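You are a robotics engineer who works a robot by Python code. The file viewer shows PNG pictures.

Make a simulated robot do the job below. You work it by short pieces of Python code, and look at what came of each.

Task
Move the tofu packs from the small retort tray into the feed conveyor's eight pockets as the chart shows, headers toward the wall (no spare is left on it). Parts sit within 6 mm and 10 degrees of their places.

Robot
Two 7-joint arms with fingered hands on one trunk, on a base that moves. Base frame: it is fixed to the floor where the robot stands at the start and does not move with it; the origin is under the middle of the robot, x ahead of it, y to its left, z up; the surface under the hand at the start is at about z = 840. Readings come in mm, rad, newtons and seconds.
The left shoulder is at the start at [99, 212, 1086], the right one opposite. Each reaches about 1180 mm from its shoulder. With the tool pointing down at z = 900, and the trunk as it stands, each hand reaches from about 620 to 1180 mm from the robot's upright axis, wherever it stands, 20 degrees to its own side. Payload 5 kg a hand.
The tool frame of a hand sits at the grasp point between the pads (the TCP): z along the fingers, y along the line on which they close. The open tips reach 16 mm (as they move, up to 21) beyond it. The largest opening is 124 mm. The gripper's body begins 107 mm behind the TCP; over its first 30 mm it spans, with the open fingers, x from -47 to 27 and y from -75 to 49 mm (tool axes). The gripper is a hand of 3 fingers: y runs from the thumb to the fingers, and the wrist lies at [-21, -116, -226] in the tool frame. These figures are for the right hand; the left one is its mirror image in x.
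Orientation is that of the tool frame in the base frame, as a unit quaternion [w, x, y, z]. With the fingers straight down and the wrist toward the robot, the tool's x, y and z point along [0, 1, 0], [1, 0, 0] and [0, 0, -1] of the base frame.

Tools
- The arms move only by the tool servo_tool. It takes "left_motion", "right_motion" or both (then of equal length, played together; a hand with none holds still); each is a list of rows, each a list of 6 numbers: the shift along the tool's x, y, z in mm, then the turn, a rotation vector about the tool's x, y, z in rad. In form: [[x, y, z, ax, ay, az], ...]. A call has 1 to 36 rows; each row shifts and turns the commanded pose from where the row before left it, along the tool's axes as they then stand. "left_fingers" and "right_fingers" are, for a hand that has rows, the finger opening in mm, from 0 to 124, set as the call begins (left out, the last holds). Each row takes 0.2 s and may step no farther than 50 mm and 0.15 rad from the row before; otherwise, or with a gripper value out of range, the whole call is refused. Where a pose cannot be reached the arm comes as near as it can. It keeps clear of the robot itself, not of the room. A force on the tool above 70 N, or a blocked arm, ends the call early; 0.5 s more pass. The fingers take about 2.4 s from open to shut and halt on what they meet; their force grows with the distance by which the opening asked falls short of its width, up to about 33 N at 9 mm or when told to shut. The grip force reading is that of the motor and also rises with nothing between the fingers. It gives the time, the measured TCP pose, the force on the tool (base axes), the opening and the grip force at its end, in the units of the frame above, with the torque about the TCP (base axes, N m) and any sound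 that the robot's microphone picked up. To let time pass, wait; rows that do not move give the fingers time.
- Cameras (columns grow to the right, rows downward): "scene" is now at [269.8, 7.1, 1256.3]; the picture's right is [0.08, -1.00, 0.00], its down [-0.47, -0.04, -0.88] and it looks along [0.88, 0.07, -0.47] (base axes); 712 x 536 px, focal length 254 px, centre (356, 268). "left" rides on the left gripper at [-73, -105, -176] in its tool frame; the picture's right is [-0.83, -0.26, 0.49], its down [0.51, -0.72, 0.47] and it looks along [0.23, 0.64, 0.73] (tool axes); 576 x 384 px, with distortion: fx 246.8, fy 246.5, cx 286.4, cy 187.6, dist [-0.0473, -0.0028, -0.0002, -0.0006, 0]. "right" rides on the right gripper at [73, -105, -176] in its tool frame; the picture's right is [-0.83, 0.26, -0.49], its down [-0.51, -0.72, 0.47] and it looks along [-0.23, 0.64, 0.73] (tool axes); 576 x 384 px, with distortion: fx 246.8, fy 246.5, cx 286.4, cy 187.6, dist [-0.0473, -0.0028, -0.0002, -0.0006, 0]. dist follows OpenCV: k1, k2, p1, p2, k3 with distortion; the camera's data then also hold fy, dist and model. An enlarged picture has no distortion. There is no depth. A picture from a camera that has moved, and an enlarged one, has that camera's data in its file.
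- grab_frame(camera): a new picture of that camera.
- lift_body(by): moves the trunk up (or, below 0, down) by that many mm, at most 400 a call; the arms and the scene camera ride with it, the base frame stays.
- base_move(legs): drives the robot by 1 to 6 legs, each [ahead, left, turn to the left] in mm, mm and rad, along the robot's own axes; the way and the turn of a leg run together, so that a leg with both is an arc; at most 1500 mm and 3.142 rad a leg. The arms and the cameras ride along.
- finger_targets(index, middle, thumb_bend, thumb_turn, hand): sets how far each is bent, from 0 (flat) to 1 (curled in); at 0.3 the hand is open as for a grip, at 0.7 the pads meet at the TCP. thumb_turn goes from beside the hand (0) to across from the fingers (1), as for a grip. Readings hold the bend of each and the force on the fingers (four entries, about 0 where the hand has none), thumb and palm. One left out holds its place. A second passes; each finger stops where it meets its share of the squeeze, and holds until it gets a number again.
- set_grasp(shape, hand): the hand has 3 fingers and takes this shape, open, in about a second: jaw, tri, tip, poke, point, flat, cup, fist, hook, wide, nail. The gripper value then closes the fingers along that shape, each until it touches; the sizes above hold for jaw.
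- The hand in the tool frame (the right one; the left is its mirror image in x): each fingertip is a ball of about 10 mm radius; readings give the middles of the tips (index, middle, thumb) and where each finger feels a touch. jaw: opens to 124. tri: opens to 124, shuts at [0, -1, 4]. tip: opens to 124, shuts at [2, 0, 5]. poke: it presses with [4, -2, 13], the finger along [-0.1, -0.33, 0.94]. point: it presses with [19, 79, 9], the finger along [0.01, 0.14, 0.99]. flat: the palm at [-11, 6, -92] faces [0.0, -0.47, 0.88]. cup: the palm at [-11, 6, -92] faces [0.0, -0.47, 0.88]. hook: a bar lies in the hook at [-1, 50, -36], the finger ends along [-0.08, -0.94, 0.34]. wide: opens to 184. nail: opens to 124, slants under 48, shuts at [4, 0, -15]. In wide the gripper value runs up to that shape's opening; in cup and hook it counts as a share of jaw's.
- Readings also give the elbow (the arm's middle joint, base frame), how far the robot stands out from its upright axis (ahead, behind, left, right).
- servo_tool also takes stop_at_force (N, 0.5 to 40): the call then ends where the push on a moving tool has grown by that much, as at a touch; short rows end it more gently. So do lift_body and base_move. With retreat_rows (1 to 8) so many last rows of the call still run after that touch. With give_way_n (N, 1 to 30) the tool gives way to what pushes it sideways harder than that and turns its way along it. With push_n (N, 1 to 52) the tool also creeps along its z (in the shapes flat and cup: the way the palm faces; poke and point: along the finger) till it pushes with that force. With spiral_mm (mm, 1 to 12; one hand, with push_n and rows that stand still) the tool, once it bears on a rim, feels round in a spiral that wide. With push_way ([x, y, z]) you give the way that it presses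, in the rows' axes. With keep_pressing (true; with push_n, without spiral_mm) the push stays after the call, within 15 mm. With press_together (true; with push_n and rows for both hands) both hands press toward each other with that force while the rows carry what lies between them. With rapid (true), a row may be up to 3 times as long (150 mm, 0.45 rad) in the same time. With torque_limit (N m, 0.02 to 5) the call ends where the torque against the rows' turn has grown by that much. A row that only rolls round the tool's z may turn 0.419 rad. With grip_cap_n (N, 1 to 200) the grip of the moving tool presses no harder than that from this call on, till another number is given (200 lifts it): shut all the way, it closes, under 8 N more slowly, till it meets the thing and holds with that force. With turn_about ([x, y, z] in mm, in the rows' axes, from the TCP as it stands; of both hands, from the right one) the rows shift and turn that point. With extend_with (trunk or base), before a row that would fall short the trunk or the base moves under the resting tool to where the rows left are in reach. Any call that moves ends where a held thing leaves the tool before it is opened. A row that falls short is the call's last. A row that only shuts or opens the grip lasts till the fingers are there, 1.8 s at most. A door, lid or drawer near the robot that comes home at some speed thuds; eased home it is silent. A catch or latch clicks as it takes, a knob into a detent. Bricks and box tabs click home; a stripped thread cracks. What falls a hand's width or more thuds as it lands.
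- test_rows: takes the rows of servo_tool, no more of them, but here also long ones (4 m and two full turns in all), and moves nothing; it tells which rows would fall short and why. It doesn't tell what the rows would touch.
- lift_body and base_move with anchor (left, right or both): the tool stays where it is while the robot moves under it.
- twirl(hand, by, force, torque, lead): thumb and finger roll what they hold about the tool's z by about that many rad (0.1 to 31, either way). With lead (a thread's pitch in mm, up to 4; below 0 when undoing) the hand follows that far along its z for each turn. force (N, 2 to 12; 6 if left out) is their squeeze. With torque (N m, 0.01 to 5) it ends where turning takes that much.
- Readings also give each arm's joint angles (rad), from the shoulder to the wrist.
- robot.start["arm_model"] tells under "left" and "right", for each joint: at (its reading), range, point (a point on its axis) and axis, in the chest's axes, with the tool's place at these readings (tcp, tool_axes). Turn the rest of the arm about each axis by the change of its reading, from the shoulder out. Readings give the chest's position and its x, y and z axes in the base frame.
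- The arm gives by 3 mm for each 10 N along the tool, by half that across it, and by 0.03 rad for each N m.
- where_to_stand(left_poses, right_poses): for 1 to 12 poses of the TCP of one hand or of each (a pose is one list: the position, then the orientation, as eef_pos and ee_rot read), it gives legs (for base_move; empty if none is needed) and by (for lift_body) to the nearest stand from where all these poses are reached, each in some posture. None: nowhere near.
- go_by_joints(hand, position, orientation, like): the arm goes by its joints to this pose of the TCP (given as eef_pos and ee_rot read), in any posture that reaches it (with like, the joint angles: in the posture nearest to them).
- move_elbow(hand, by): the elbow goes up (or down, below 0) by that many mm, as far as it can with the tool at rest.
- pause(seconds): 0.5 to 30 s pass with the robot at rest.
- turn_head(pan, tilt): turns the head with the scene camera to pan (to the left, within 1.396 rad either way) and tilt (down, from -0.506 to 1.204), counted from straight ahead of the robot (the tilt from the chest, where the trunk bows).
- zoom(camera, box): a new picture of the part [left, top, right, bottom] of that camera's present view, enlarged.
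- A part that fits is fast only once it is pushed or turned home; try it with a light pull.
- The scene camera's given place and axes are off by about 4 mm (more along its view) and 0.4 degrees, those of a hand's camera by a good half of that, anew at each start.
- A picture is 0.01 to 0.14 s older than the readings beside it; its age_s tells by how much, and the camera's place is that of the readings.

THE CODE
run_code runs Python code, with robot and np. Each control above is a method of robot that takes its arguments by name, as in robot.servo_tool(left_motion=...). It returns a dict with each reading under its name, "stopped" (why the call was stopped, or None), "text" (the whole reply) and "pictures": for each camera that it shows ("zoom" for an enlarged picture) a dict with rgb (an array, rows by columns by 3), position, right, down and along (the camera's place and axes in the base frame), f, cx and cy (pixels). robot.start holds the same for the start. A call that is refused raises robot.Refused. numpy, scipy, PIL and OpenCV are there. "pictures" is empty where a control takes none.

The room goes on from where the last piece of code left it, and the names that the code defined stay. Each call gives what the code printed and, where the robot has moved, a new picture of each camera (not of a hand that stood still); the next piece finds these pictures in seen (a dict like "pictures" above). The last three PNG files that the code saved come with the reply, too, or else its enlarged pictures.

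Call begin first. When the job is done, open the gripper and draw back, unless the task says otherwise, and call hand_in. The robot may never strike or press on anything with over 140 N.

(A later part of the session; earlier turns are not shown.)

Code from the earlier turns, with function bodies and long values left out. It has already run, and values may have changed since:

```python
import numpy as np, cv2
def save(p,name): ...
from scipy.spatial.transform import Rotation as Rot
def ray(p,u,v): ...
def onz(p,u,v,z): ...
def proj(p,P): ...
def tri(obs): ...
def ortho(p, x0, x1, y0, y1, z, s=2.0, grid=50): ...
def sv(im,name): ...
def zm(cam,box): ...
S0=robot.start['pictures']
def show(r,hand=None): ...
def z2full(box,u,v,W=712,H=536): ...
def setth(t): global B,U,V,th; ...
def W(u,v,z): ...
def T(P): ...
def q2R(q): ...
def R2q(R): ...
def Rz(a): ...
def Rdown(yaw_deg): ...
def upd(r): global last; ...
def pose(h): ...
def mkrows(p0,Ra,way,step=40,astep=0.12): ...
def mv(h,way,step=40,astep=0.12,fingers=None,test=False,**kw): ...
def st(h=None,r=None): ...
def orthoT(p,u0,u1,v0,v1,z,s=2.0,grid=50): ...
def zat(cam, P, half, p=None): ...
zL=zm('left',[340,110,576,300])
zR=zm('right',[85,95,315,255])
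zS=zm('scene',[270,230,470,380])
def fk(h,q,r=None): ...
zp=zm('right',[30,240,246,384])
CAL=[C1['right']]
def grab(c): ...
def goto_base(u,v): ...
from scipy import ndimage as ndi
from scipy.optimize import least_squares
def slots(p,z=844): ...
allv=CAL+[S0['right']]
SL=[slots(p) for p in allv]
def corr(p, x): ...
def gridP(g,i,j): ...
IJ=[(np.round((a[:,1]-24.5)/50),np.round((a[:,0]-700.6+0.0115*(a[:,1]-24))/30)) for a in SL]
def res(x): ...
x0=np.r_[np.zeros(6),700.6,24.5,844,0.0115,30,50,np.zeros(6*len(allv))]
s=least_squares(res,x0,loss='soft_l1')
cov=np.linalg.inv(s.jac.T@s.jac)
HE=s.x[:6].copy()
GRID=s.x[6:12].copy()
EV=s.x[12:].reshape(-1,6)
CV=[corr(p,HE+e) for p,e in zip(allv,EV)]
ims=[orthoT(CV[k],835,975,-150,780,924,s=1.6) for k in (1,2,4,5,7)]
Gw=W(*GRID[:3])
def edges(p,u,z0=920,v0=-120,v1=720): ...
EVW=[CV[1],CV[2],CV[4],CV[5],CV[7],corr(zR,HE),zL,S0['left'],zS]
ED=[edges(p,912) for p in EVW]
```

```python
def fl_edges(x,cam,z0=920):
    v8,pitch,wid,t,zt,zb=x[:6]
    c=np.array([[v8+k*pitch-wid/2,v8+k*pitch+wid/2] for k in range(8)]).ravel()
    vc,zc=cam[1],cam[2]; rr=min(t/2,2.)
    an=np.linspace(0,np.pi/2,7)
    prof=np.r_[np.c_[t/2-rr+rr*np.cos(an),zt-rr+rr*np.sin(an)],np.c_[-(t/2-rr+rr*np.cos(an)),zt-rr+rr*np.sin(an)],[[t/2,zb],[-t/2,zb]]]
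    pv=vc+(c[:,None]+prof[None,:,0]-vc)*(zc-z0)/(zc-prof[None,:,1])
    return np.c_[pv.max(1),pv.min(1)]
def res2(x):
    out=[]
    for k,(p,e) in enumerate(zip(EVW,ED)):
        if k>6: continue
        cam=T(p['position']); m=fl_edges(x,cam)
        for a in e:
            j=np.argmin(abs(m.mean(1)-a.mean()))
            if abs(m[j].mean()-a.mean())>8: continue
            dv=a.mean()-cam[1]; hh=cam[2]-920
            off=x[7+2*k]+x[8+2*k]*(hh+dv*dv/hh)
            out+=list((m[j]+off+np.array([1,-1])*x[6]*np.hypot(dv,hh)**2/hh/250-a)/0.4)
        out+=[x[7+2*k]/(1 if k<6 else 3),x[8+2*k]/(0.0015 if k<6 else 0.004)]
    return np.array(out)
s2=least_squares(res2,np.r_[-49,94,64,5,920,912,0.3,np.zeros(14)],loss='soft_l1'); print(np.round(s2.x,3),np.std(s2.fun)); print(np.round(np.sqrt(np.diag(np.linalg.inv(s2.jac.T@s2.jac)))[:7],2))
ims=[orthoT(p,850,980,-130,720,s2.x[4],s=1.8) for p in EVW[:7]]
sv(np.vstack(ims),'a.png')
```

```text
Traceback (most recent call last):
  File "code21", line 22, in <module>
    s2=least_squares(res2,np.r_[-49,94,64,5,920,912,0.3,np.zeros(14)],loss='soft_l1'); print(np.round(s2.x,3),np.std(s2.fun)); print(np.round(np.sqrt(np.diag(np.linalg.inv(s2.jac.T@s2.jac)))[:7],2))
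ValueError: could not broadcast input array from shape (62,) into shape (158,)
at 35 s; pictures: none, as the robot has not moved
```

```python
xi=np.r_[-49,94,64,5,920,912,0.3,np.zeros(14)]
MT=[]
for k in range(7):
    cam=T(EVW[k]['position']); m=fl_edges(xi,cam); mm=[]
    for a in ED[k]:
        j=np.argmin(abs(m.mean(1)-a.mean()))
        if abs(m[j].mean()-a.mean())<8 and not (k==3 and a[0]<60): mm.append((j,a))
    MT.append(mm)
def res2(x):
    out=[]
    for k in range(7):
        cam=T(EVW[k]['position']); m=fl_edges(x,cam)
        for j,a in MT[k]:
            dv=a.mean()-cam[1]; hh=cam[2]-920
            off=x[7+2*k]+x[8+2*k]*(hh+dv*dv/hh)
            out+=list((m[j]+off+np.array([1,-1])*x[6]*np.hypot(dv,hh)**2/hh/250-a)/0.4)
        out+=[x[7+2*k]/(1 if k<6 else 3),x[8+2*k]/(0.0015 if k<6 else 0.004)]
    return np.array(out)
s2=least_squares(res2,xi,loss='soft_l1'); print(np.round(s2.x,3),np.std(s2.fun)); print(np.round(np.sqrt(np.diag(np.linalg.inv(s2.jac.T@s2.jac)))[:7],2))
ims=[orthoT(p,850,980,-130,720,s2.x[4],s=1.8) for p in EVW[:7]]
sv(np.vstack(ims),'a.png')
```

```text
[-50.41   94.843  64.798   5.845 919.607 912.953  -0.066  -0.304  -0.      0.562  -0.002   0.036  -0.001   0.301   0.     -0.264   0.     -0.056  -0.
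  -2.009   0.009] 0.5365610883293858
[0.52 0.16 0.13 0.29 0.75 0.79 0.07]
at 35 s; pictures: a.png
```

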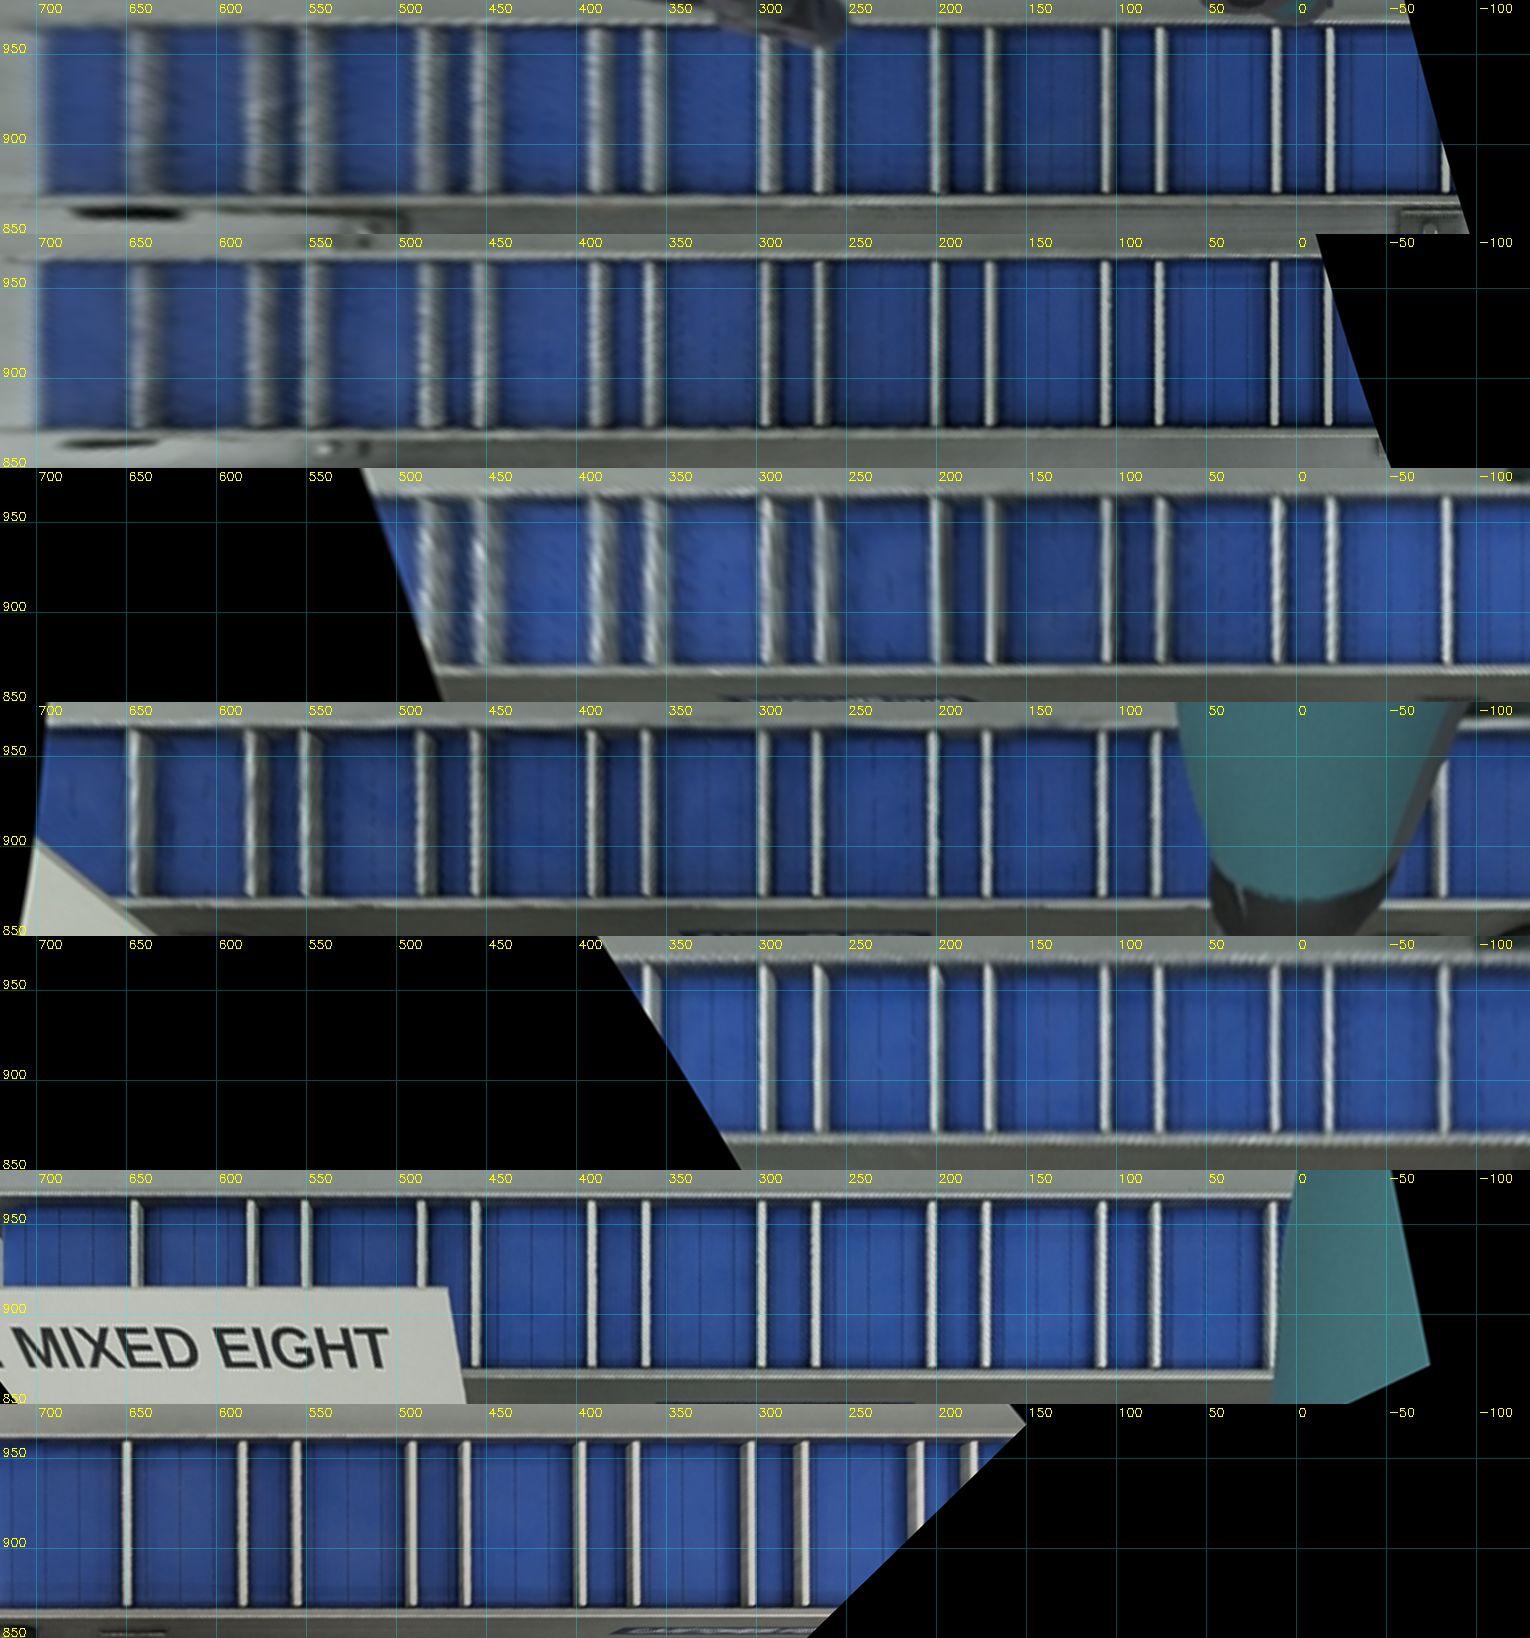

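```python
PV={k:-50.4+94.88*(8-k) for k in range(1,9)}; PU=918.
def gz(P,half=70):
    return corr(zat('right',P,half),HE)
za=gz((757,65,852),65)
r=mv('right',[(W(830,150,1040),Rdown(90))]); st('right')
zb=gz((757,65,852),75); zb2=gz((757,185,852),65)
ims=[orthoT(p,705,830,15,115,z,s=5,grid=10) for z in (851,859) for p in (za,zb,CV[3])]
sv(np.vstack([np.hstack(ims[:3]),np.hstack(ims[3:])]),'a.png'); save(za,'b.png'); save(zb,'c.png')
for p in (za,zb,CV[3]): print(T(p['position']))
```

```text
right uvz [ 829.6  150.7 1040.4] yaw 90.3 zaxis [-0.001 -0.004 -1.   ] F [-0.4 -0.3 -0.4] w 123.8 gf 0.0 ff [0.1, 0.0, 0.1, 0.0, 0.0, 0.1] 
   q [1.389, 0.74, -1.087, 1.681, 1.7, -1.295, -0.777] elbow [ 527. -257. 1190.]
   base [156. 258.] -0.4 chest [ 170.  257. 1346.] trunk [-524.0, 40.0] t 36.6 stopped None
[ 686.6758457   -10.83268212 1216.15338901]
[ 756.5695766    45.44949145 1215.35751357]
[ 724.35915419 -331.33849757 1222.98948372]
at 37 s; pictures: scene, right, a.png, b.png, c.png
```

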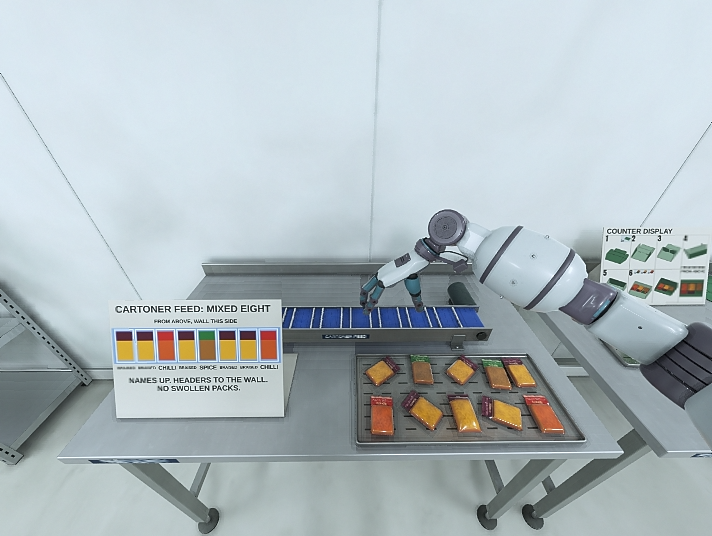

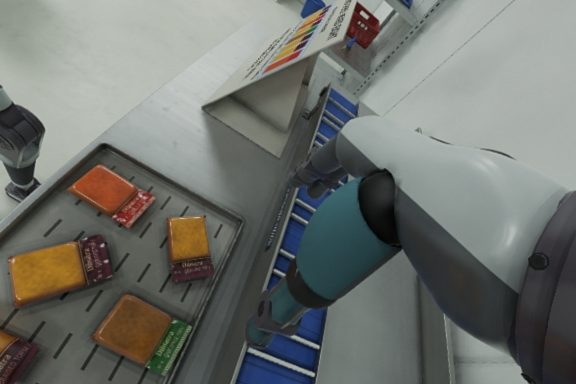

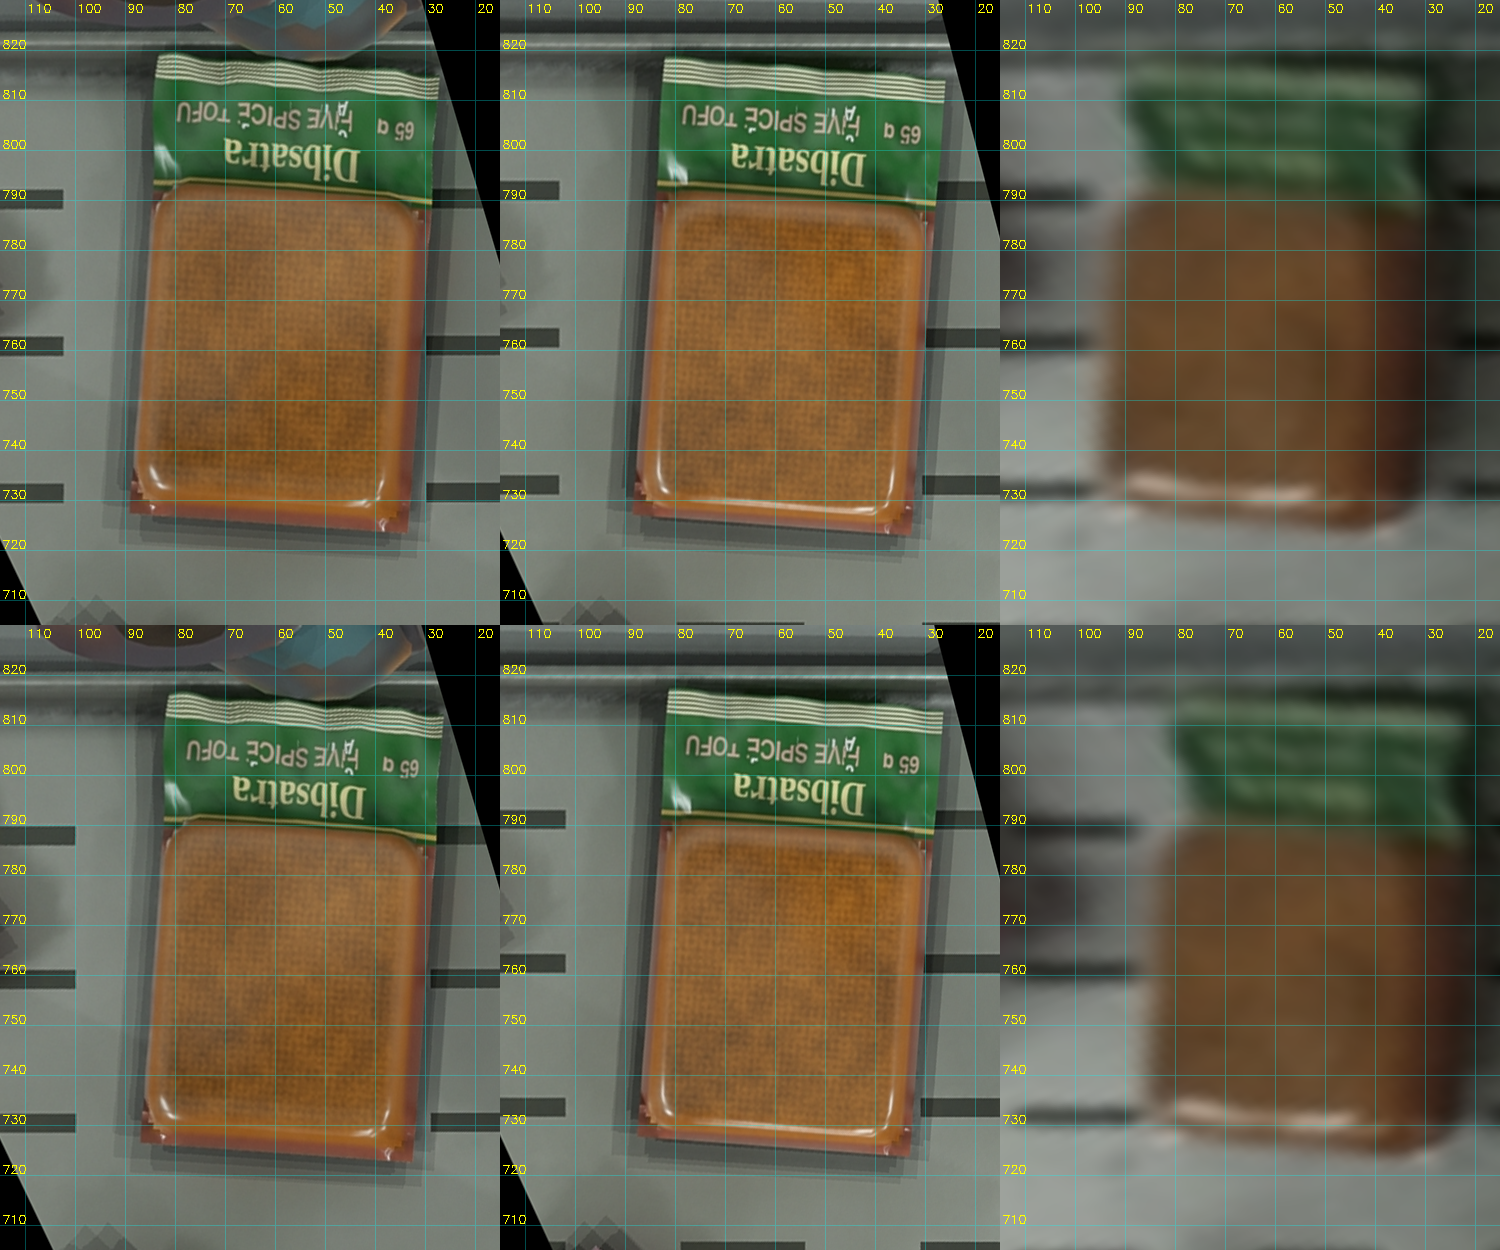

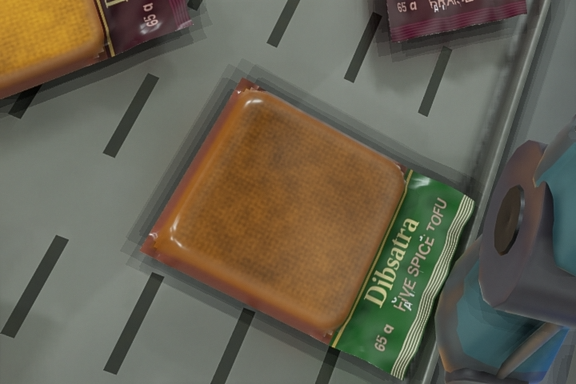

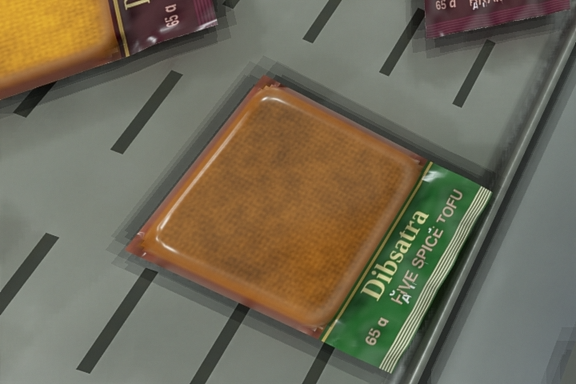

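```python
PL,PWd,PH=91.,56.,16.
def packpts(zf=843.6):
    # pack frame: a along length (header +), b left; origin = overall centre
    P=[(-PL/2,s*PWd/2,zf+8) for s in(-1,1)]+[(PL/2,s*PWd/2,zf+10) for s in(-1,1)]
    for a in(-PL/2+3+5,-PL/2+64-5):
        for b in(-21,21):
            for an in np.linspace(0,2*np.pi,8,endpoint=False):
                for el in(0.2,0.8,1.4):
                    for sg in(-1,1):
                        P.append((a+5*np.cos(an)*np.cos(el),b+5*np.sin(an)*np.cos(el),zf+8+sg*(3+5*np.sin(el))))
    return np.array(P)
def place_pts(P,x):
    c,s_=np.cos(np.radians(x[2])),np.sin(np.radians(x[2]))
    return np.c_[x[0]+c*P[:,0]-s_*P[:,1],x[1]+s_*P[:,0]+c*P[:,1],P[:,2]]
def toplane(Q,cam,z0): return cam[:2]+(Q[:,:2]-cam[:2])*((cam[2]-z0)/(cam[2]-Q[:,2]))[:,None]
def fitpack(p,x0,zf=843.6,draw=False,s=3.):
    z0=zf+8; h=70; cam=T(p['position'])
    im=orthoT(p,x0[0]-h,x0[0]+h,x0[1]-h,x0[1]+h,z0,s=s,grid=0); f=im.astype(float)
    topx=lambda q:np.c_[(x0[1]+h-q[:,1])*s-.5,(x0[0]+h-q[:,0])*s-.5]
    P=packpts(zf)
    roi=np.zeros(im.shape[:2],np.uint8); cv2.fillConvexPoly(roi,cv2.convexHull(topx(toplane(place_pts(P,x0),cam,z0)).astype(np.int32)),1)
    roi=cv2.dilate(roi,cv2.getStructuringElement(cv2.MORPH_ELLIPSE,(int(9*s)|1,)*2))
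    if (f.sum(-1)[roi>0]==0).mean()>0.01: return None
    sat=(f.max(-1)-f.min(-1))/(f.max(-1)+10); blue=(f[...,2]>f[...,0]+8)
    m=((sat>0.26)&~blue&(roi>0)).astype(np.uint8)
    m=cv2.morphologyEx(m,cv2.MORPH_CLOSE,np.ones((7,7),np.uint8)); m=cv2.morphologyEx(m,cv2.MORPH_OPEN,np.ones((3,3),np.uint8))
    lab,n=ndi.label(m); m=lab==(np.argmax(np.bincount(lab.ravel())[1:])+1)
    rr,cc=np.nonzero(m); pts=np.c_[x0[0]+h-(rr+.5)/s,x0[1]+h-(cc+.5)/s]
    pts=pts[cv2.convexHull(np.c_[cc,rr].astype(np.int32),returnPoints=False).ravel()]
    an=np.linspace(0,2*np.pi,72,endpoint=False); D=np.c_[np.cos(an),np.sin(an)]; sup=(pts@D.T).max(0)
    o=least_squares(lambda x:(toplane(place_pts(P,x),cam,z0)@D.T).max(0)+x[3]-sup,np.r_[x0,0.],loss='soft_l1',f_scale=0.5)
    if draw:
        im=im.copy(); cv2.polylines(im,[cv2.convexHull(np.round(topx(toplane(place_pts(P,o.x),cam,z0))).astype(np.int32))],True,(0,255,255),1)
        return o.x,np.std(o.fun),im
    return o.x,np.std(o.fun)
PK={1:(768,178,-53),2:(771,58,-4),3:(770,-55,-51),4:(757,-150,-6),5:(763,-217,0),6:(638,193,-2),7:(654,85,43),8:(640,-12,-1),9:(642,-115,70),10:(642,-219,0)}
CV+= [corr(seen['right'],HE),za,zb,zb2,corr(zp,HE)]
for k,x0 in PK.items():
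    out=[]
    for i,p in enumerate(CV):
        cam=T(p['position']); off=np.hypot(*(cam[:2]-x0[:2]))/(cam[2]-850)
        if off>0.62: continue
        o=fitpack(p,np.array(x0,float))
        if o: out.append((i,round(off,2),np.round(o[0],1).tolist(),round(o[1],2)))
    print(k); [print('   ',o) for o in out]
```

```text
1
    (1, np.float64(0.61), [763.1, 174.0, -56.5, -2.9], np.float64(1.4))
    (2, np.float64(0.49), [763.9, 173.4, -53.5, -2.0], np.float64(0.99))
    (5, np.float64(0.27), [765.3, 174.3, -53.8, -1.3], np.float64(0.66))
    (6, np.float64(0.56), [764.8, 174.3, -54.3, -1.9], np.float64(0.88))
    (8, np.float64(0.36), [764.9, 173.6, -54.1, -1.8], np.float64(0.6))
    (11, np.float64(0.36), [763.7, 173.9, -54.6, -2.5], np.float64(3.22))
2
    (0, np.float64(0.47), [768.3, 58.4, -3.9, -2.7], np.float64(1.17))
    (1, np.float64(0.34), [767.6, 58.5, -3.7, -2.5], np.float64(0.88))
    (2, np.float64(0.33), [767.1, 58.4, -3.9, -2.5], np.float64(0.93))
    (4, np.float64(0.58), [768.1, 58.7, -3.7, -3.0], np.float64(1.15))
    (5, np.float64(0.33), [767.1, 59.5, -1.8, -3.2], np.float64(1.71))
    (6, np.float64(0.3), [768.1, 58.5, -3.6, -2.5], np.float64(0.93))
    (7, np.float64(0.56), [768.8, 58.2, -3.6, -2.4], np.float64(1.06))
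    (8, np.float64(0.05), [767.5, 57.9, -3.7, -2.4], np.float64(0.81))
    (9, np.float64(0.3), [769.9, 57.6, -4.0, -0.9], np.float64(1.01))
    (10, np.float64(0.05), [769.2, 57.7, -4.0, -1.3], np.float64(1.21))
3
    (0, np.float64(0.25), [768.0, -60.7, -50.8, -1.3], np.float64(0.69))
    (1, np.float64(0.19), [767.0, -60.0, -50.8, -1.9], np.float64(1.1))
    (4, np.float64(0.35), [767.7, -60.4, -51.0, -1.3], np.float64(0.59))
    (7, np.float64(0.56), [768.1, -60.5, -50.6, -1.8], np.float64(1.31))
    (12, np.float64(0.25), [768.3, -60.7, -51.0, -1.2], np.float64(0.52))
4
    (3, np.float64(0.49), [750.4, -153.1, -6.6, -2.4], np.float64(1.28))
    (4, np.float64(0.2), [750.7, -153.8, -6.5, -2.5], np.float64(0.91))
    (7, np.float64(0.6), [750.7, -154.2, -6.7, -2.7], np.float64(1.09))
5
    (3, np.float64(0.32), [758.2, -220.1, 1.4, -1.1], np.float64(1.65))
    (4, np.float64(0.24), [758.1, -221.1, 0.7, -1.6], np.float64(0.58))
6
    (5, np.float64(0.13), [641.0, 188.1, -2.4, -0.6], np.float64(0.74))
    (6, np.float64(0.57), [640.9, 188.2, -2.8, -1.1], np.float64(0.93))
    (8, np.float64(0.52), [639.9, 188.1, -3.0, -0.7], np.float64(1.05))
7
    (0, np.float64(0.49), [652.4, 80.3, 46.7, -2.9], np.float64(2.92))
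    (1, np.float64(0.59), [651.7, 82.9, 47.3, -1.8], np.float64(1.2))
    (4, np.float64(0.6), [651.8, 80.3, 46.8, -3.4], np.float64(2.85))
    (6, np.float64(0.28), [652.4, 82.0, 47.8, -1.6], np.float64(0.93))
    (7, np.float64(0.35), [652.6, 81.9, 47.6, -1.5], np.float64(0.89))
    (8, np.float64(0.3), [652.3, 81.9, 47.8, -1.4], np.float64(0.79))
8
    (0, np.float64(0.27), [639.8, -15.1, -0.7, -0.0], np.float64(0.56))
    (4, np.float64(0.38), [640.0, -14.0, -1.1, -0.1], np.float64(0.71))
    (6, np.float64(0.13), [640.4, -16.9, -1.0, -0.1], np.float64(0.66))
    (7, np.float64(0.27), [636.6, -17.2, -0.5, -5.4], np.float64(1.8))
9
    (0, np.float64(0.1), [644.2, -117.5, 66.4, -1.2], np.float64(0.56))
    (4, np.float64(0.15), [644.1, -117.5, 66.6, -1.2], np.float64(0.72))
    (7, np.float64(0.36), [643.9, -119.1, 66.4, -1.5], np.float64(1.19))
    (12, np.float64(0.11), [644.7, -117.1, 66.5, -1.0], np.float64(0.49))
10
    (3, np.float64(0.37), [641.7, -221.4, -2.4, -0.4], np.float64(1.02))
    (7, np.float64(0.53), [643.8, -220.1, -5.3, -2.1], np.float64(5.4))
at 37 s; pictures: none, as the robot has not moved
```

```python
PK={1:(764.8,174,-54),2:(769,58.2,-3.9),3:(768,-60.5,-51),4:(752,-153.7,-6.6),5:(758.2,-220.8,1),6:(640.9,188.1,-2.6),7:(652.4,82,47.7),8:(640,-16,-1),9:(644.3,-117.5,66.5),10:(641.7,-221.4,-2.4)}
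for w in (72,62,54,48,72):
    r=upd(robot.servo_tool(right_motion=[[0]*6]*3,right_fingers=w)); print(w,r['right_grip_width'],r['right_fingertips'],r['right_bend'],np.round(T(r['right_eef_pos']),1))
    if w==54: zf54=zm('right',[200,130,440,290])
def bodyc(x,off=12.5):
    a=np.radians(x[2]); return np.array([x[0]-off*np.cos(a),x[1]-off*np.sin(a)])
for k in (1,3,4,5,6,7,9,10):
    c=bodyc(PK[k]); yaw=PK[k][2]+90
    t=mv('right',[(W(*c,1000),Rdown(yaw)),(W(*c,866),Rdown(yaw))],test=True); print(k,t['text'].split('\n')[0][:400])
for k in PV:
    t=mv('right',[(W(905,PV[k],1000),Rdown(90)),(W(905,PV[k],938),Rdown(90))],test=True); print('pocket',k,t['text'].split('\n')[0][:400])
```

```text
72 72.9 [[7.6, 44.8, 5.0], [-14.8, 44.7, 5.2], [0.1, -47.0, 3.7]] [0.47, 0.47, 0.46, 0.99] [ 830.4  151.4 1039.6]
62 61.5 [[8.4, 40.1, 4.8], [-15.1, 40.5, 5.0], [0.1, -42.5, 2.9]] [0.5, 0.5, 0.5, 1.0] [ 830.4  151.4 1039.6]
54 52.3 [[8.2, 37.3, 5.2], [-15.1, 37.3, 5.0], [-0.3, -37.3, 3.4]] [0.52, 0.53, 0.53, 1.0] [ 830.4  151.4 1039.6]
48 47.7 [[7.9, 33.1, 5.1], [-14.2, 34.0, 5.0], [0.2, -35.3, 2.8]] [0.54, 0.54, 0.54, 1.0] [ 830.4  151.4 1039.6]
72 69.4 [[7.9, 45.8, 5.2], [-14.7, 44.6, 4.9], [0.2, -45.9, 2.3]] [0.47, 0.47, 0.49, 1.0] [ 830.4  151.4 1039.6]
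1 every row is in reach
3 every row is in reach
4 every row is in reach
5 every row is in reach
6 every row is in reach
7 every row is in reach
9 every row is in reach
10 every row is in reach
pocket 1 every row is in reach
pocket 2 every row is in reach
pocket 3 every row is in reach
pocket 4 every row is in reach
pocket 5 every row is in reach
pocket 6 every row is in reach
pocket 7 every row is in reach
pocket 8 every row is in reach
at 44 s; pictures: scene, right, 069_zoom.png
```

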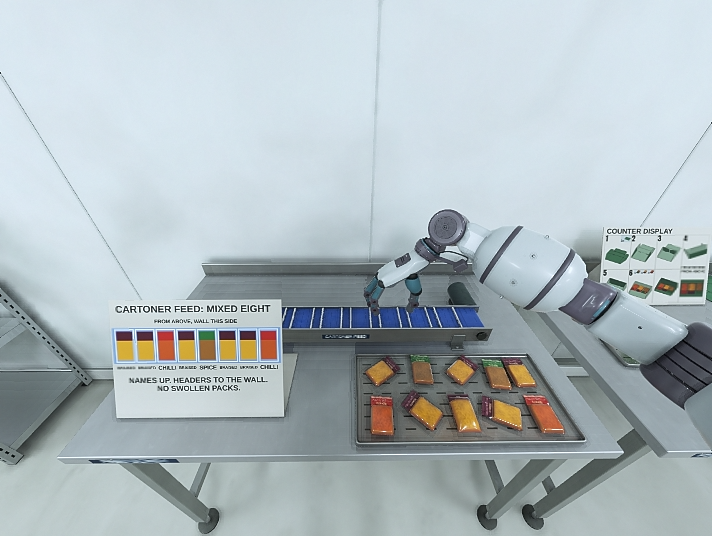

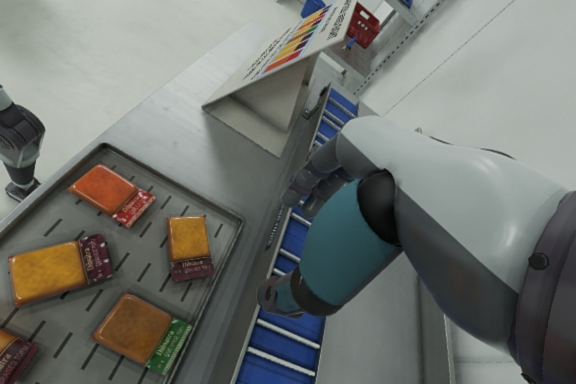

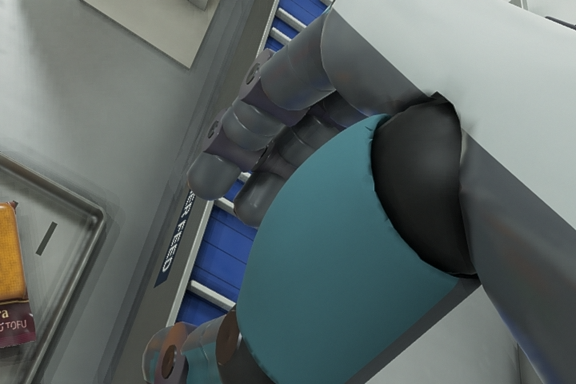

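```python
TILT=Rot.from_rotvec([-0.027,0,0]).as_matrix()
def RG(yaw): return Rdown(yaw)@TILT
def err(P,R,h='right'):
    p,Rm=pose(h); return T(W(*P)-p),np.degrees(T(Rot.from_matrix(R@Rm.T).as_rotvec()))
def fine(P,R,tol=0.8,atol=0.4,n=3,h='right',verbose=True):
    for i in range(n):
        e,a=err(P,R,h)
        if np.abs(e).max()<tol and np.abs(a).max()<atol: break
        p0,Ra=pose(h); rows=mkrows(p0,Ra,[(W(*P),R)],20,0.1)+[[0]*6]
        upd(robot.servo_tool(**{h+'_motion':rows}))
    e,a=err(P,R,h)
    if verbose: print('fine',i,np.round(e,1),np.round(a,2))
k=3; c=bodyc(PK[k]); yaw=PK[k][2]+90
r=mv('right',[(W(*c,1000),RG(yaw)),(W(*c,900),RG(yaw))],fingers=76,step=30); st('right')
fine((*c,890),RG(yaw)); st('right')
p=gz((*c,852),90); zs=zat('scene',(*c,870),60)
o=fitpack(p,np.array(PK[k],float),draw=True); print(o and o[:2])
```

```text
right uvz [759.4 -52.3 898. ] yaw 39.0 zaxis [ 0.022  0.022 -1.   ] F [-0.4 -0.5  0.2] w 75.5 gf 0.0 ff [0.0, 0.1, 0.1, 0.0, 0.1, 0.0] 
   q [1.042, 1.232, -1.121, 1.967, 1.204, -0.705, 0.028] elbow [ 327. -397. 1217.]
   base [156. 258.] -0.4 chest [ 172.  256. 1346.] trunk [-524.0, 40.0] t 46.8 stopped None
fine 2 [ 0.5 -0.1  0.2] [ 0.3   0.07 -0.14]
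right uvz [759.6 -50.7 889.8] yaw 39.1 zaxis [ 0.022  0.012 -1.   ] F [0.7 0.2 0.3] w 75.5 gf 0.1 ff [0.0, 0.1, 0.0, 0.0, 0.0, 0.0] 
   q [1.033, 1.222, -1.124, 1.96, 1.18, -0.703, 0.037] elbow [ 327. -397. 1211.]
   base [156. 258.] -0.4 chest [ 171.  255. 1345.] trunk [-524.0, 40.0] t 48.3 stopped None
(array([760.6146459 , -49.99038848, -43.35828791, -10.72167863]), np.float64(5.357097983313605))
at 48 s; pictures: scene, right, 093_zoom.png, 095_zoom.png
```

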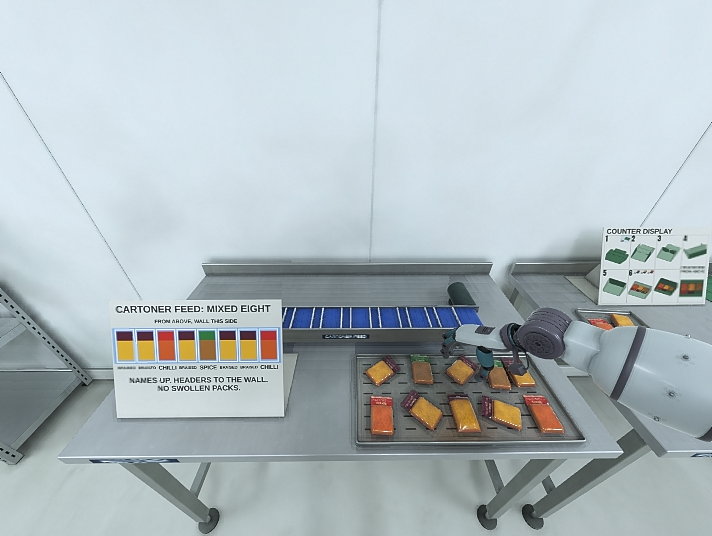

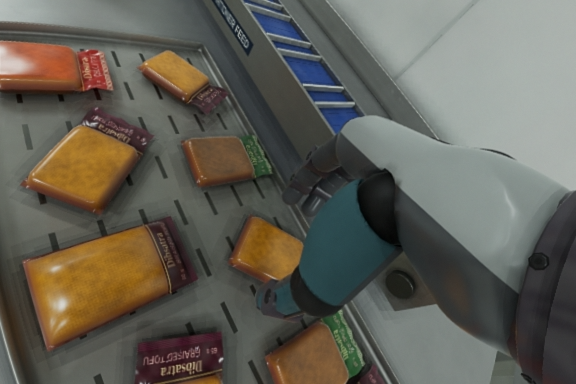

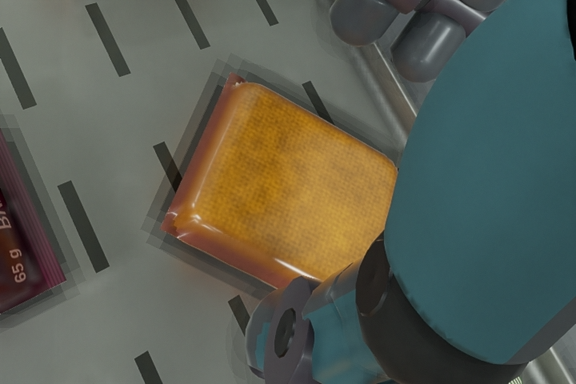

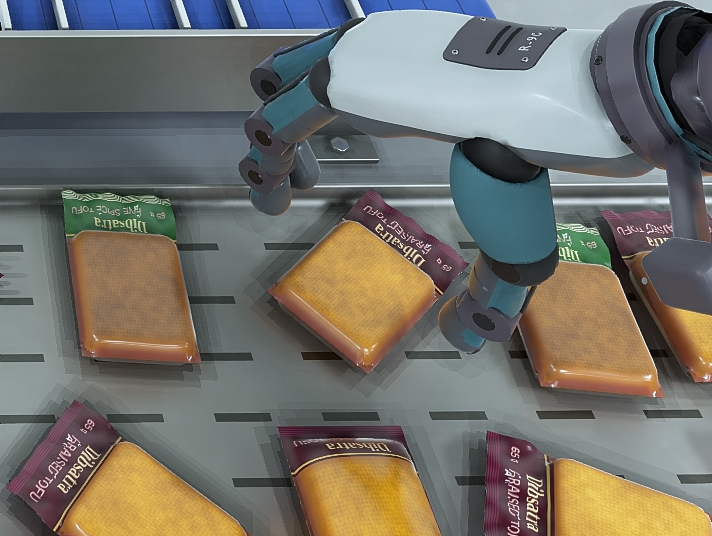

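```python
def down(dz,F=2.5,step=2.5,h='right',**kw):
    p0,Ra=pose(h); rows=mkrows(p0,Ra,[(p0+np.array([0,0,-dz]),Ra)],step,0.1)
    return upd(robot.servo_tool(**{h+'_motion':rows},stop_at_force=F,**kw))
r=mv('right',[(W(*c,872),RG(yaw))],fingers=70,step=6,stop_at_force=4); st('right')
fine((*c,870),RG(yaw))
r=down(16,F=2.5,step=1.0); st('right'); print(r['text'])
zs=zat('scene',(*c,870),45)
```

```text
right uvz [759.7 -51.3 873.1] yaw 39.0 zaxis [ 0.025  0.019 -1.   ] F [ 0.1 -0.2 -0.5] w 69.8 gf 0.0 ff [0.1, 0.0, 0.1, 0.0, 0.1, 0.0] 
   q [1.012, 1.211, -1.129, 1.937, 1.178, -0.674, 0.023] elbow [ 329. -396. 1205.]
   base [156. 258.] -0.4 chest [ 171.  255. 1345.] trunk [-524.0, 40.0] t 49.5 stopped None
fine 2 [ 0.2 -0.1  0.7] [-0.27  0.03 -0.04]
right uvz [760.5 -51.4 861.6] yaw 39.0 zaxis [ 0.019  0.018 -1.   ] F [-0.2  0.6  1. ] w 70.1 gf 0.1 ff [0.0, 0.0, 0.1, 0.1, 0.4, 0.1] 
   q [1.0, 1.199, -1.133, 1.922, 1.168, -0.663, 0.019] elbow [ 332. -390. 1200.]
   base [156. 258.] -0.4 chest [ 171.  255. 1345.] trunk [-524.0, 39.0] t 54.0 stopped stopped in row 11 (right hand): the force on the tool changed by as much as was asked; the commanded pose now lies on the row's line, as far along as the tool got
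clock: 54.0
left_eef_pos: [386.8, 995.9, 1380.9]
left_ee_rot: [0.001, 0.606, 0.795, 0.0]
left_wrist_force: [-0.2, 0.0, -1.0]
left_torque: [0.04, 0.01, 0.0]
left_grip_width: 123.8
left_gripper_force: 0.0
left_shape: jaw
left_bend: [0.3, 0.3, 0.3, 0.97]
left_finger forces: [0.0, 0.1, 0.1, 0.0, 0.0, 0.2]
left_fingertips: [[-9.1, 71.0, 4.0], [16.0, 71.8, 4.7], [-0.4, -72.5, 1.8]]
left_joint angles: [0.983, 1.986, -0.403, 1.906, 1.888, -1.147, 0.168]
left_elbow: [-151.5, 904.8, 1497.2]
right_eef_pos: [745.1, 160.9, 861.6]
right_ee_rot: [0.003, 0.3, 0.954, 0.013]
right_wrist_force: [-0.3, 0.5, 1.0]
right_torque: [-0.01, 0.03, 0.02]
right_grip_width: 70.1
right_gripper_force: 0.1
right_shape: jaw
right_bend: [0.47, 0.47, 0.48, 1.0]
right_finger forces: [0.0, 0.0, 0.1, 0.1, 0.4, 0.1]
right_fingertips: [[8.1, 44.4, 5.2], [-15.3, 45.3, 4.8], [0.0, -45.9, 2.8]]
right_touch: [-, -, [5.1, -52.5, 16.1]]
right_joint angles: [1.0, 1.199, -1.133, 1.922, 1.168, -0.663, 0.019]
right_elbow: [426.8, -283.4, 1200.1]
right joints allow a turn about the tool's z of: [2.618, -3.142]
trunk travel left (down, up): [-524.0, 39.0]
robot x, y, heading: [79.0, 290.9, 0.274]
stands out: [693.0, 260.0, 737.0, 734.0]
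chest position: [94.3, 292.1, 1345.0]
chest axes: [[0.9291, 0.257, -0.2659], [-0.2666, 0.9638, 0.0], [0.2563, 0.0708, 0.964]]
head pan, tilt: [0.0, 0.6]
stopped in row 11 (right hand): the force on the tool changed by as much as was asked; the commanded pose now lies on the row's line, as far along as the tool got
at 54 s; pictures: scene, right, 103_zoom.png
```

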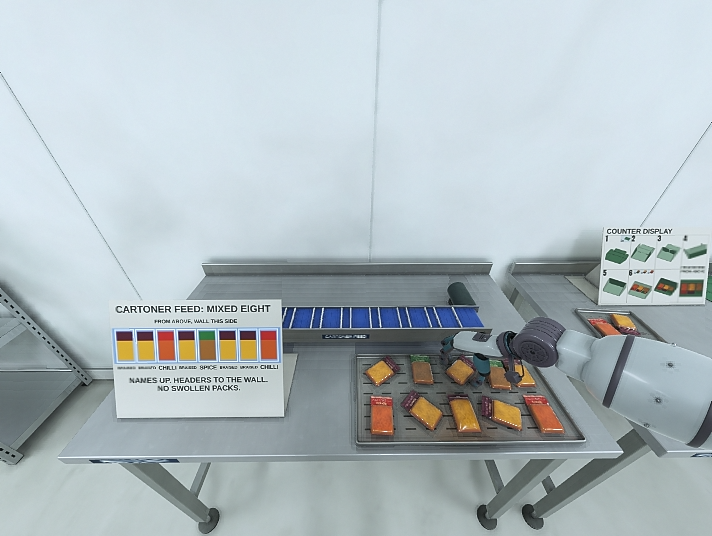

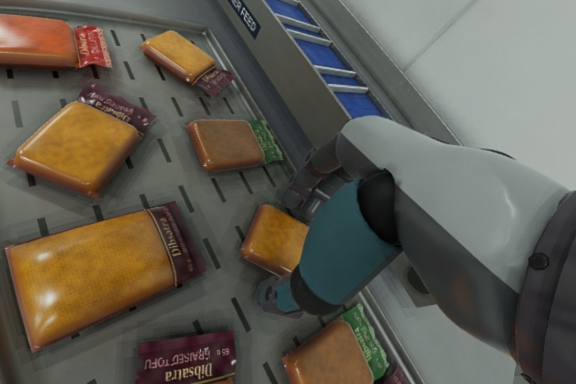

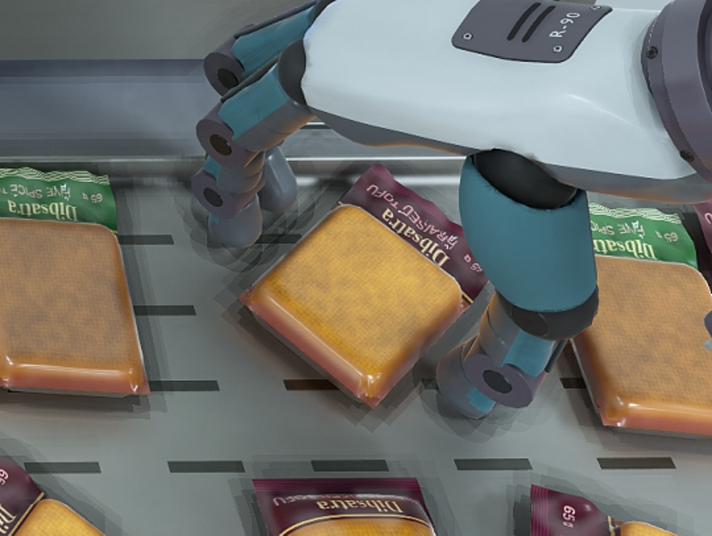

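```python
TILT=np.eye(3)
r=mv('right',[(W(*c,864),RG(yaw))]); fine((*c,862),RG(yaw),tol=0.7)
r=upd(robot.servo_tool(right_motion=[[0]*6]*6,right_fingers=35,grip_cap_n=6)); st('right'); print(r['right_fingertips'],r.get('right_touch'))
r=upd(robot.pause(seconds=0.6)); st('right'); print(r['right_fingertips'],r.get('right_touch'))
zs=zat('scene',(*c,870),45); p=gz((*c,852),70)
```

```text
fine 2 [0.2 0.6 1.2] [0.06 0.1  0.22]
right uvz [760.  -51.2 860.6] yaw 38.8 zaxis [ 0.002 -0.001 -1.   ] F [-0.3  0.9  0. ] w 49.5 gf 5.9 ff [3.6, 1.8, 0.1, 0.1, 5.3, 0.1] 
   q [1.009, 1.19, -1.133, 1.922, 1.157, -0.705, 0.033] elbow [ 334. -389. 1199.]
   base [156. 258.] -0.4 chest [ 171.  255. 1345.] trunk [-524.0, 39.0] t 58.6 stopped None
[[8.9, 31.8, 4.2], [-14.2, 32.8, 5.0], [0.1, -37.4, 2.8]] [[8.7, 25.4, 4.5], [-15.7, 24.5, 5.7], [0.0, -27.5, 2.8]]
right uvz [759.9 -51.3 860.6] yaw 38.8 zaxis [ 0.002 -0.001 -1.   ] F [ 0.5 -1.  -0.2] w 49.5 gf 6.0 ff [3.7, 1.8, 0.0, 0.0, 5.3, 0.0] 
   q [1.009, 1.19, -1.133, 1.922, 1.157, -0.705, 0.033] elbow [ 334. -389. 1199.]
   base [156. 258.] -0.4 chest [ 171.  255. 1345.] trunk [-524.0, 39.0] t 59.2 stopped None
[[8.9, 31.8, 4.2], [-14.2, 32.8, 5.0], [0.1, -37.4, 2.8]] [[9.1, 24.9, 4.6], [-15.4, 24.6, 5.1], [0.5, -26.9, 3.3]]
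at 59 s; pictures: scene, right, 112_zoom.png, 114_zoom.png
```

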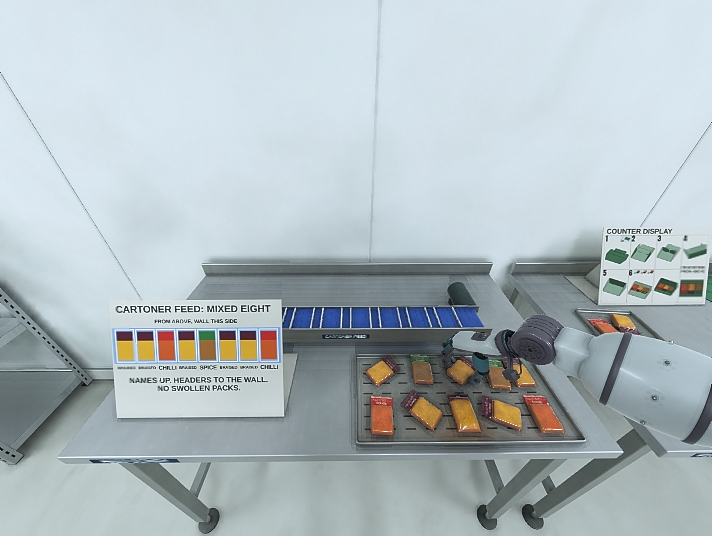

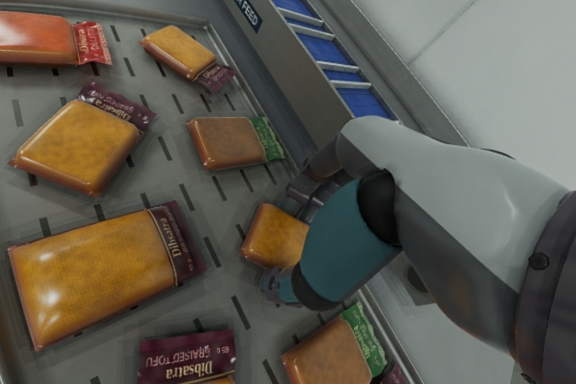

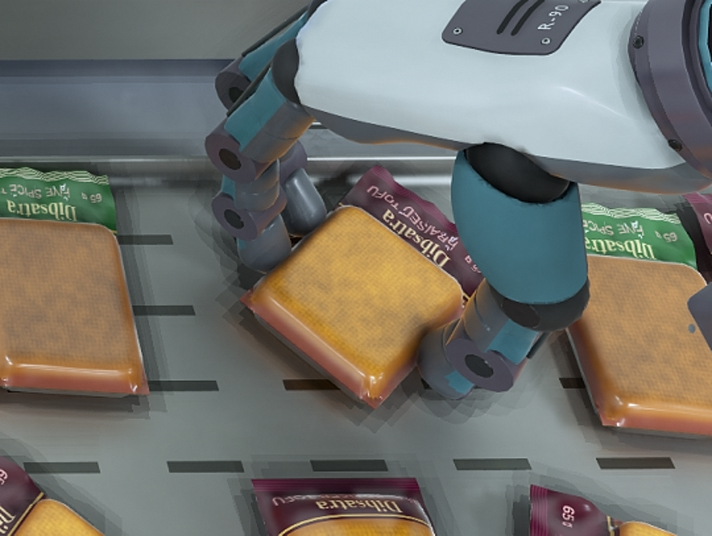

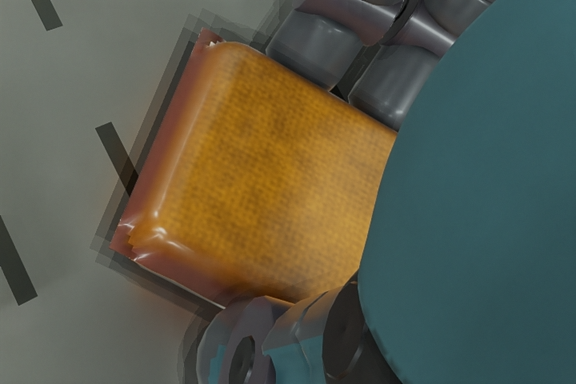

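```python
def totool(Pw,h='right'):
    p0,Ra=pose(h); return (np.asarray(Pw)-p0)@Ra
print('centre in tool',totool(W(*PK[3][:2],852)))
for uv in [(204,28),(110,247)]: print(np.round(totool(onz(p,*uv,852)),1))
G3=p
def up(dz,step=8,h='right',**kw):
    p0,Ra=pose(h); return mv(h,[(p0+np.array([0,0,dz]),Ra)],step=step,**kw)
r=up(24,6); r=up(100,25); st('right')
r=mv('right',[(W(906,PV[6]+1,985),RG(90))],step=25,astep=0.1); r=mv('right',[(W(906,PV[6]+1,950),RG(90))],step=12); fine((906,PV[6]+1,948),RG(90)); st('right')
BOX=[200,175,380,295]
def orthoTool(p,z,s=6,x=(-30,60),y=(-50,50),h='right'):
    # view in tool frame: up=-x (header), left=+y
    p0,Ra=pose(h); H=int((x[1]-x[0])*s); Wd=int((y[1]-y[0])*s)
    X,Y=np.meshgrid(x[0]+(np.arange(H)+.5)/s,y[1]-(np.arange(Wd)+.5)/s,indexing='ij')
    uv=proj(p,np.stack([X,Y,np.full_like(X,z)],-1)@Ra.T+p0).astype(np.float32)
    im=cv2.remap(np.ascontiguousarray(p['rgb']),uv[...,0],uv[...,1],cv2.INTER_CUBIC); ov=im.copy()
    for a in np.arange(x[0],x[1],10): cv2.line(ov,(0,int((a-x[0])*s)),(Wd,int((a-x[0])*s)),(0,255,255),1)
    for a in np.arange(y[1],y[0],-10): cv2.line(ov,(int((y[1]-a)*s),0),(int((y[1]-a)*s),H),(0,255,255),1)
    im=cv2.addWeighted(ov,.3,im,.7,0)
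    for a in np.arange(x[0],x[1],10): cv2.putText(im,str(a),(2,int((a-x[0])*s)-2),0,.4,(255,255,0),1)
    for a in np.arange(y[1],y[0],-10): cv2.putText(im,str(a),(int((y[1]-a)*s)+2,12),0,.4,(255,255,0),1)
    return im
p=corr(zm('right',[170,165,395,315]),HE); zs=zat('scene',(915,PV[6],930),45)
sv(np.hstack([orthoTool(p,8.6),orthoT(p,860,950,PV[6]-50,PV[6]+50,919,s=6,grid=10)]),'a.png'); save(zs,'b.png'); save(p,'c.png')
```

```text
centre in tool [-12.20206562   0.51974024   8.62360214]
[30.6 26.7  8.6]
[ 30.7 -29.2   8.5]
right uvz [758.8 -52.3 984. ] yaw 38.8 zaxis [ 0.002 -0.001 -1.   ] F [0.4 0.4 0. ] w 49.4 gf 5.9 ff [3.7, 1.6, 0.0, 0.0, 5.4, 0.0] 
   q [1.122, 1.258, -1.031, 2.037, 1.288, -0.883, 0.051] elbow [ 327. -403. 1238.]
   base [156. 258.] -0.4 chest [ 171.  255. 1345.] trunk [-524.0, 39.0] t 61.6 stopped None
fine 1 [-0.2  0.4  0.3] [ 0.1  -0.13  0.07]
right uvz [906.2 140.  947.7] yaw 89.9 zaxis [-0.002 -0.002 -1.   ] F [-0.5  0.1 -1.3] w 49.4 gf 6.3 ff [3.8, 1.6, 0.0, 0.1, 5.5, 0.1] 
   q [1.346, 0.616, -1.108, 1.367, 1.681, -1.265, -1.004] elbow [ 552. -212. 1158.]
   base [156. 258.] -0.4 chest [ 172.  256. 1346.] trunk [-524.0, 39.0] t 66.1 stopped None
at 66 s; pictures: scene, right, a.png, b.png, c.png
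```

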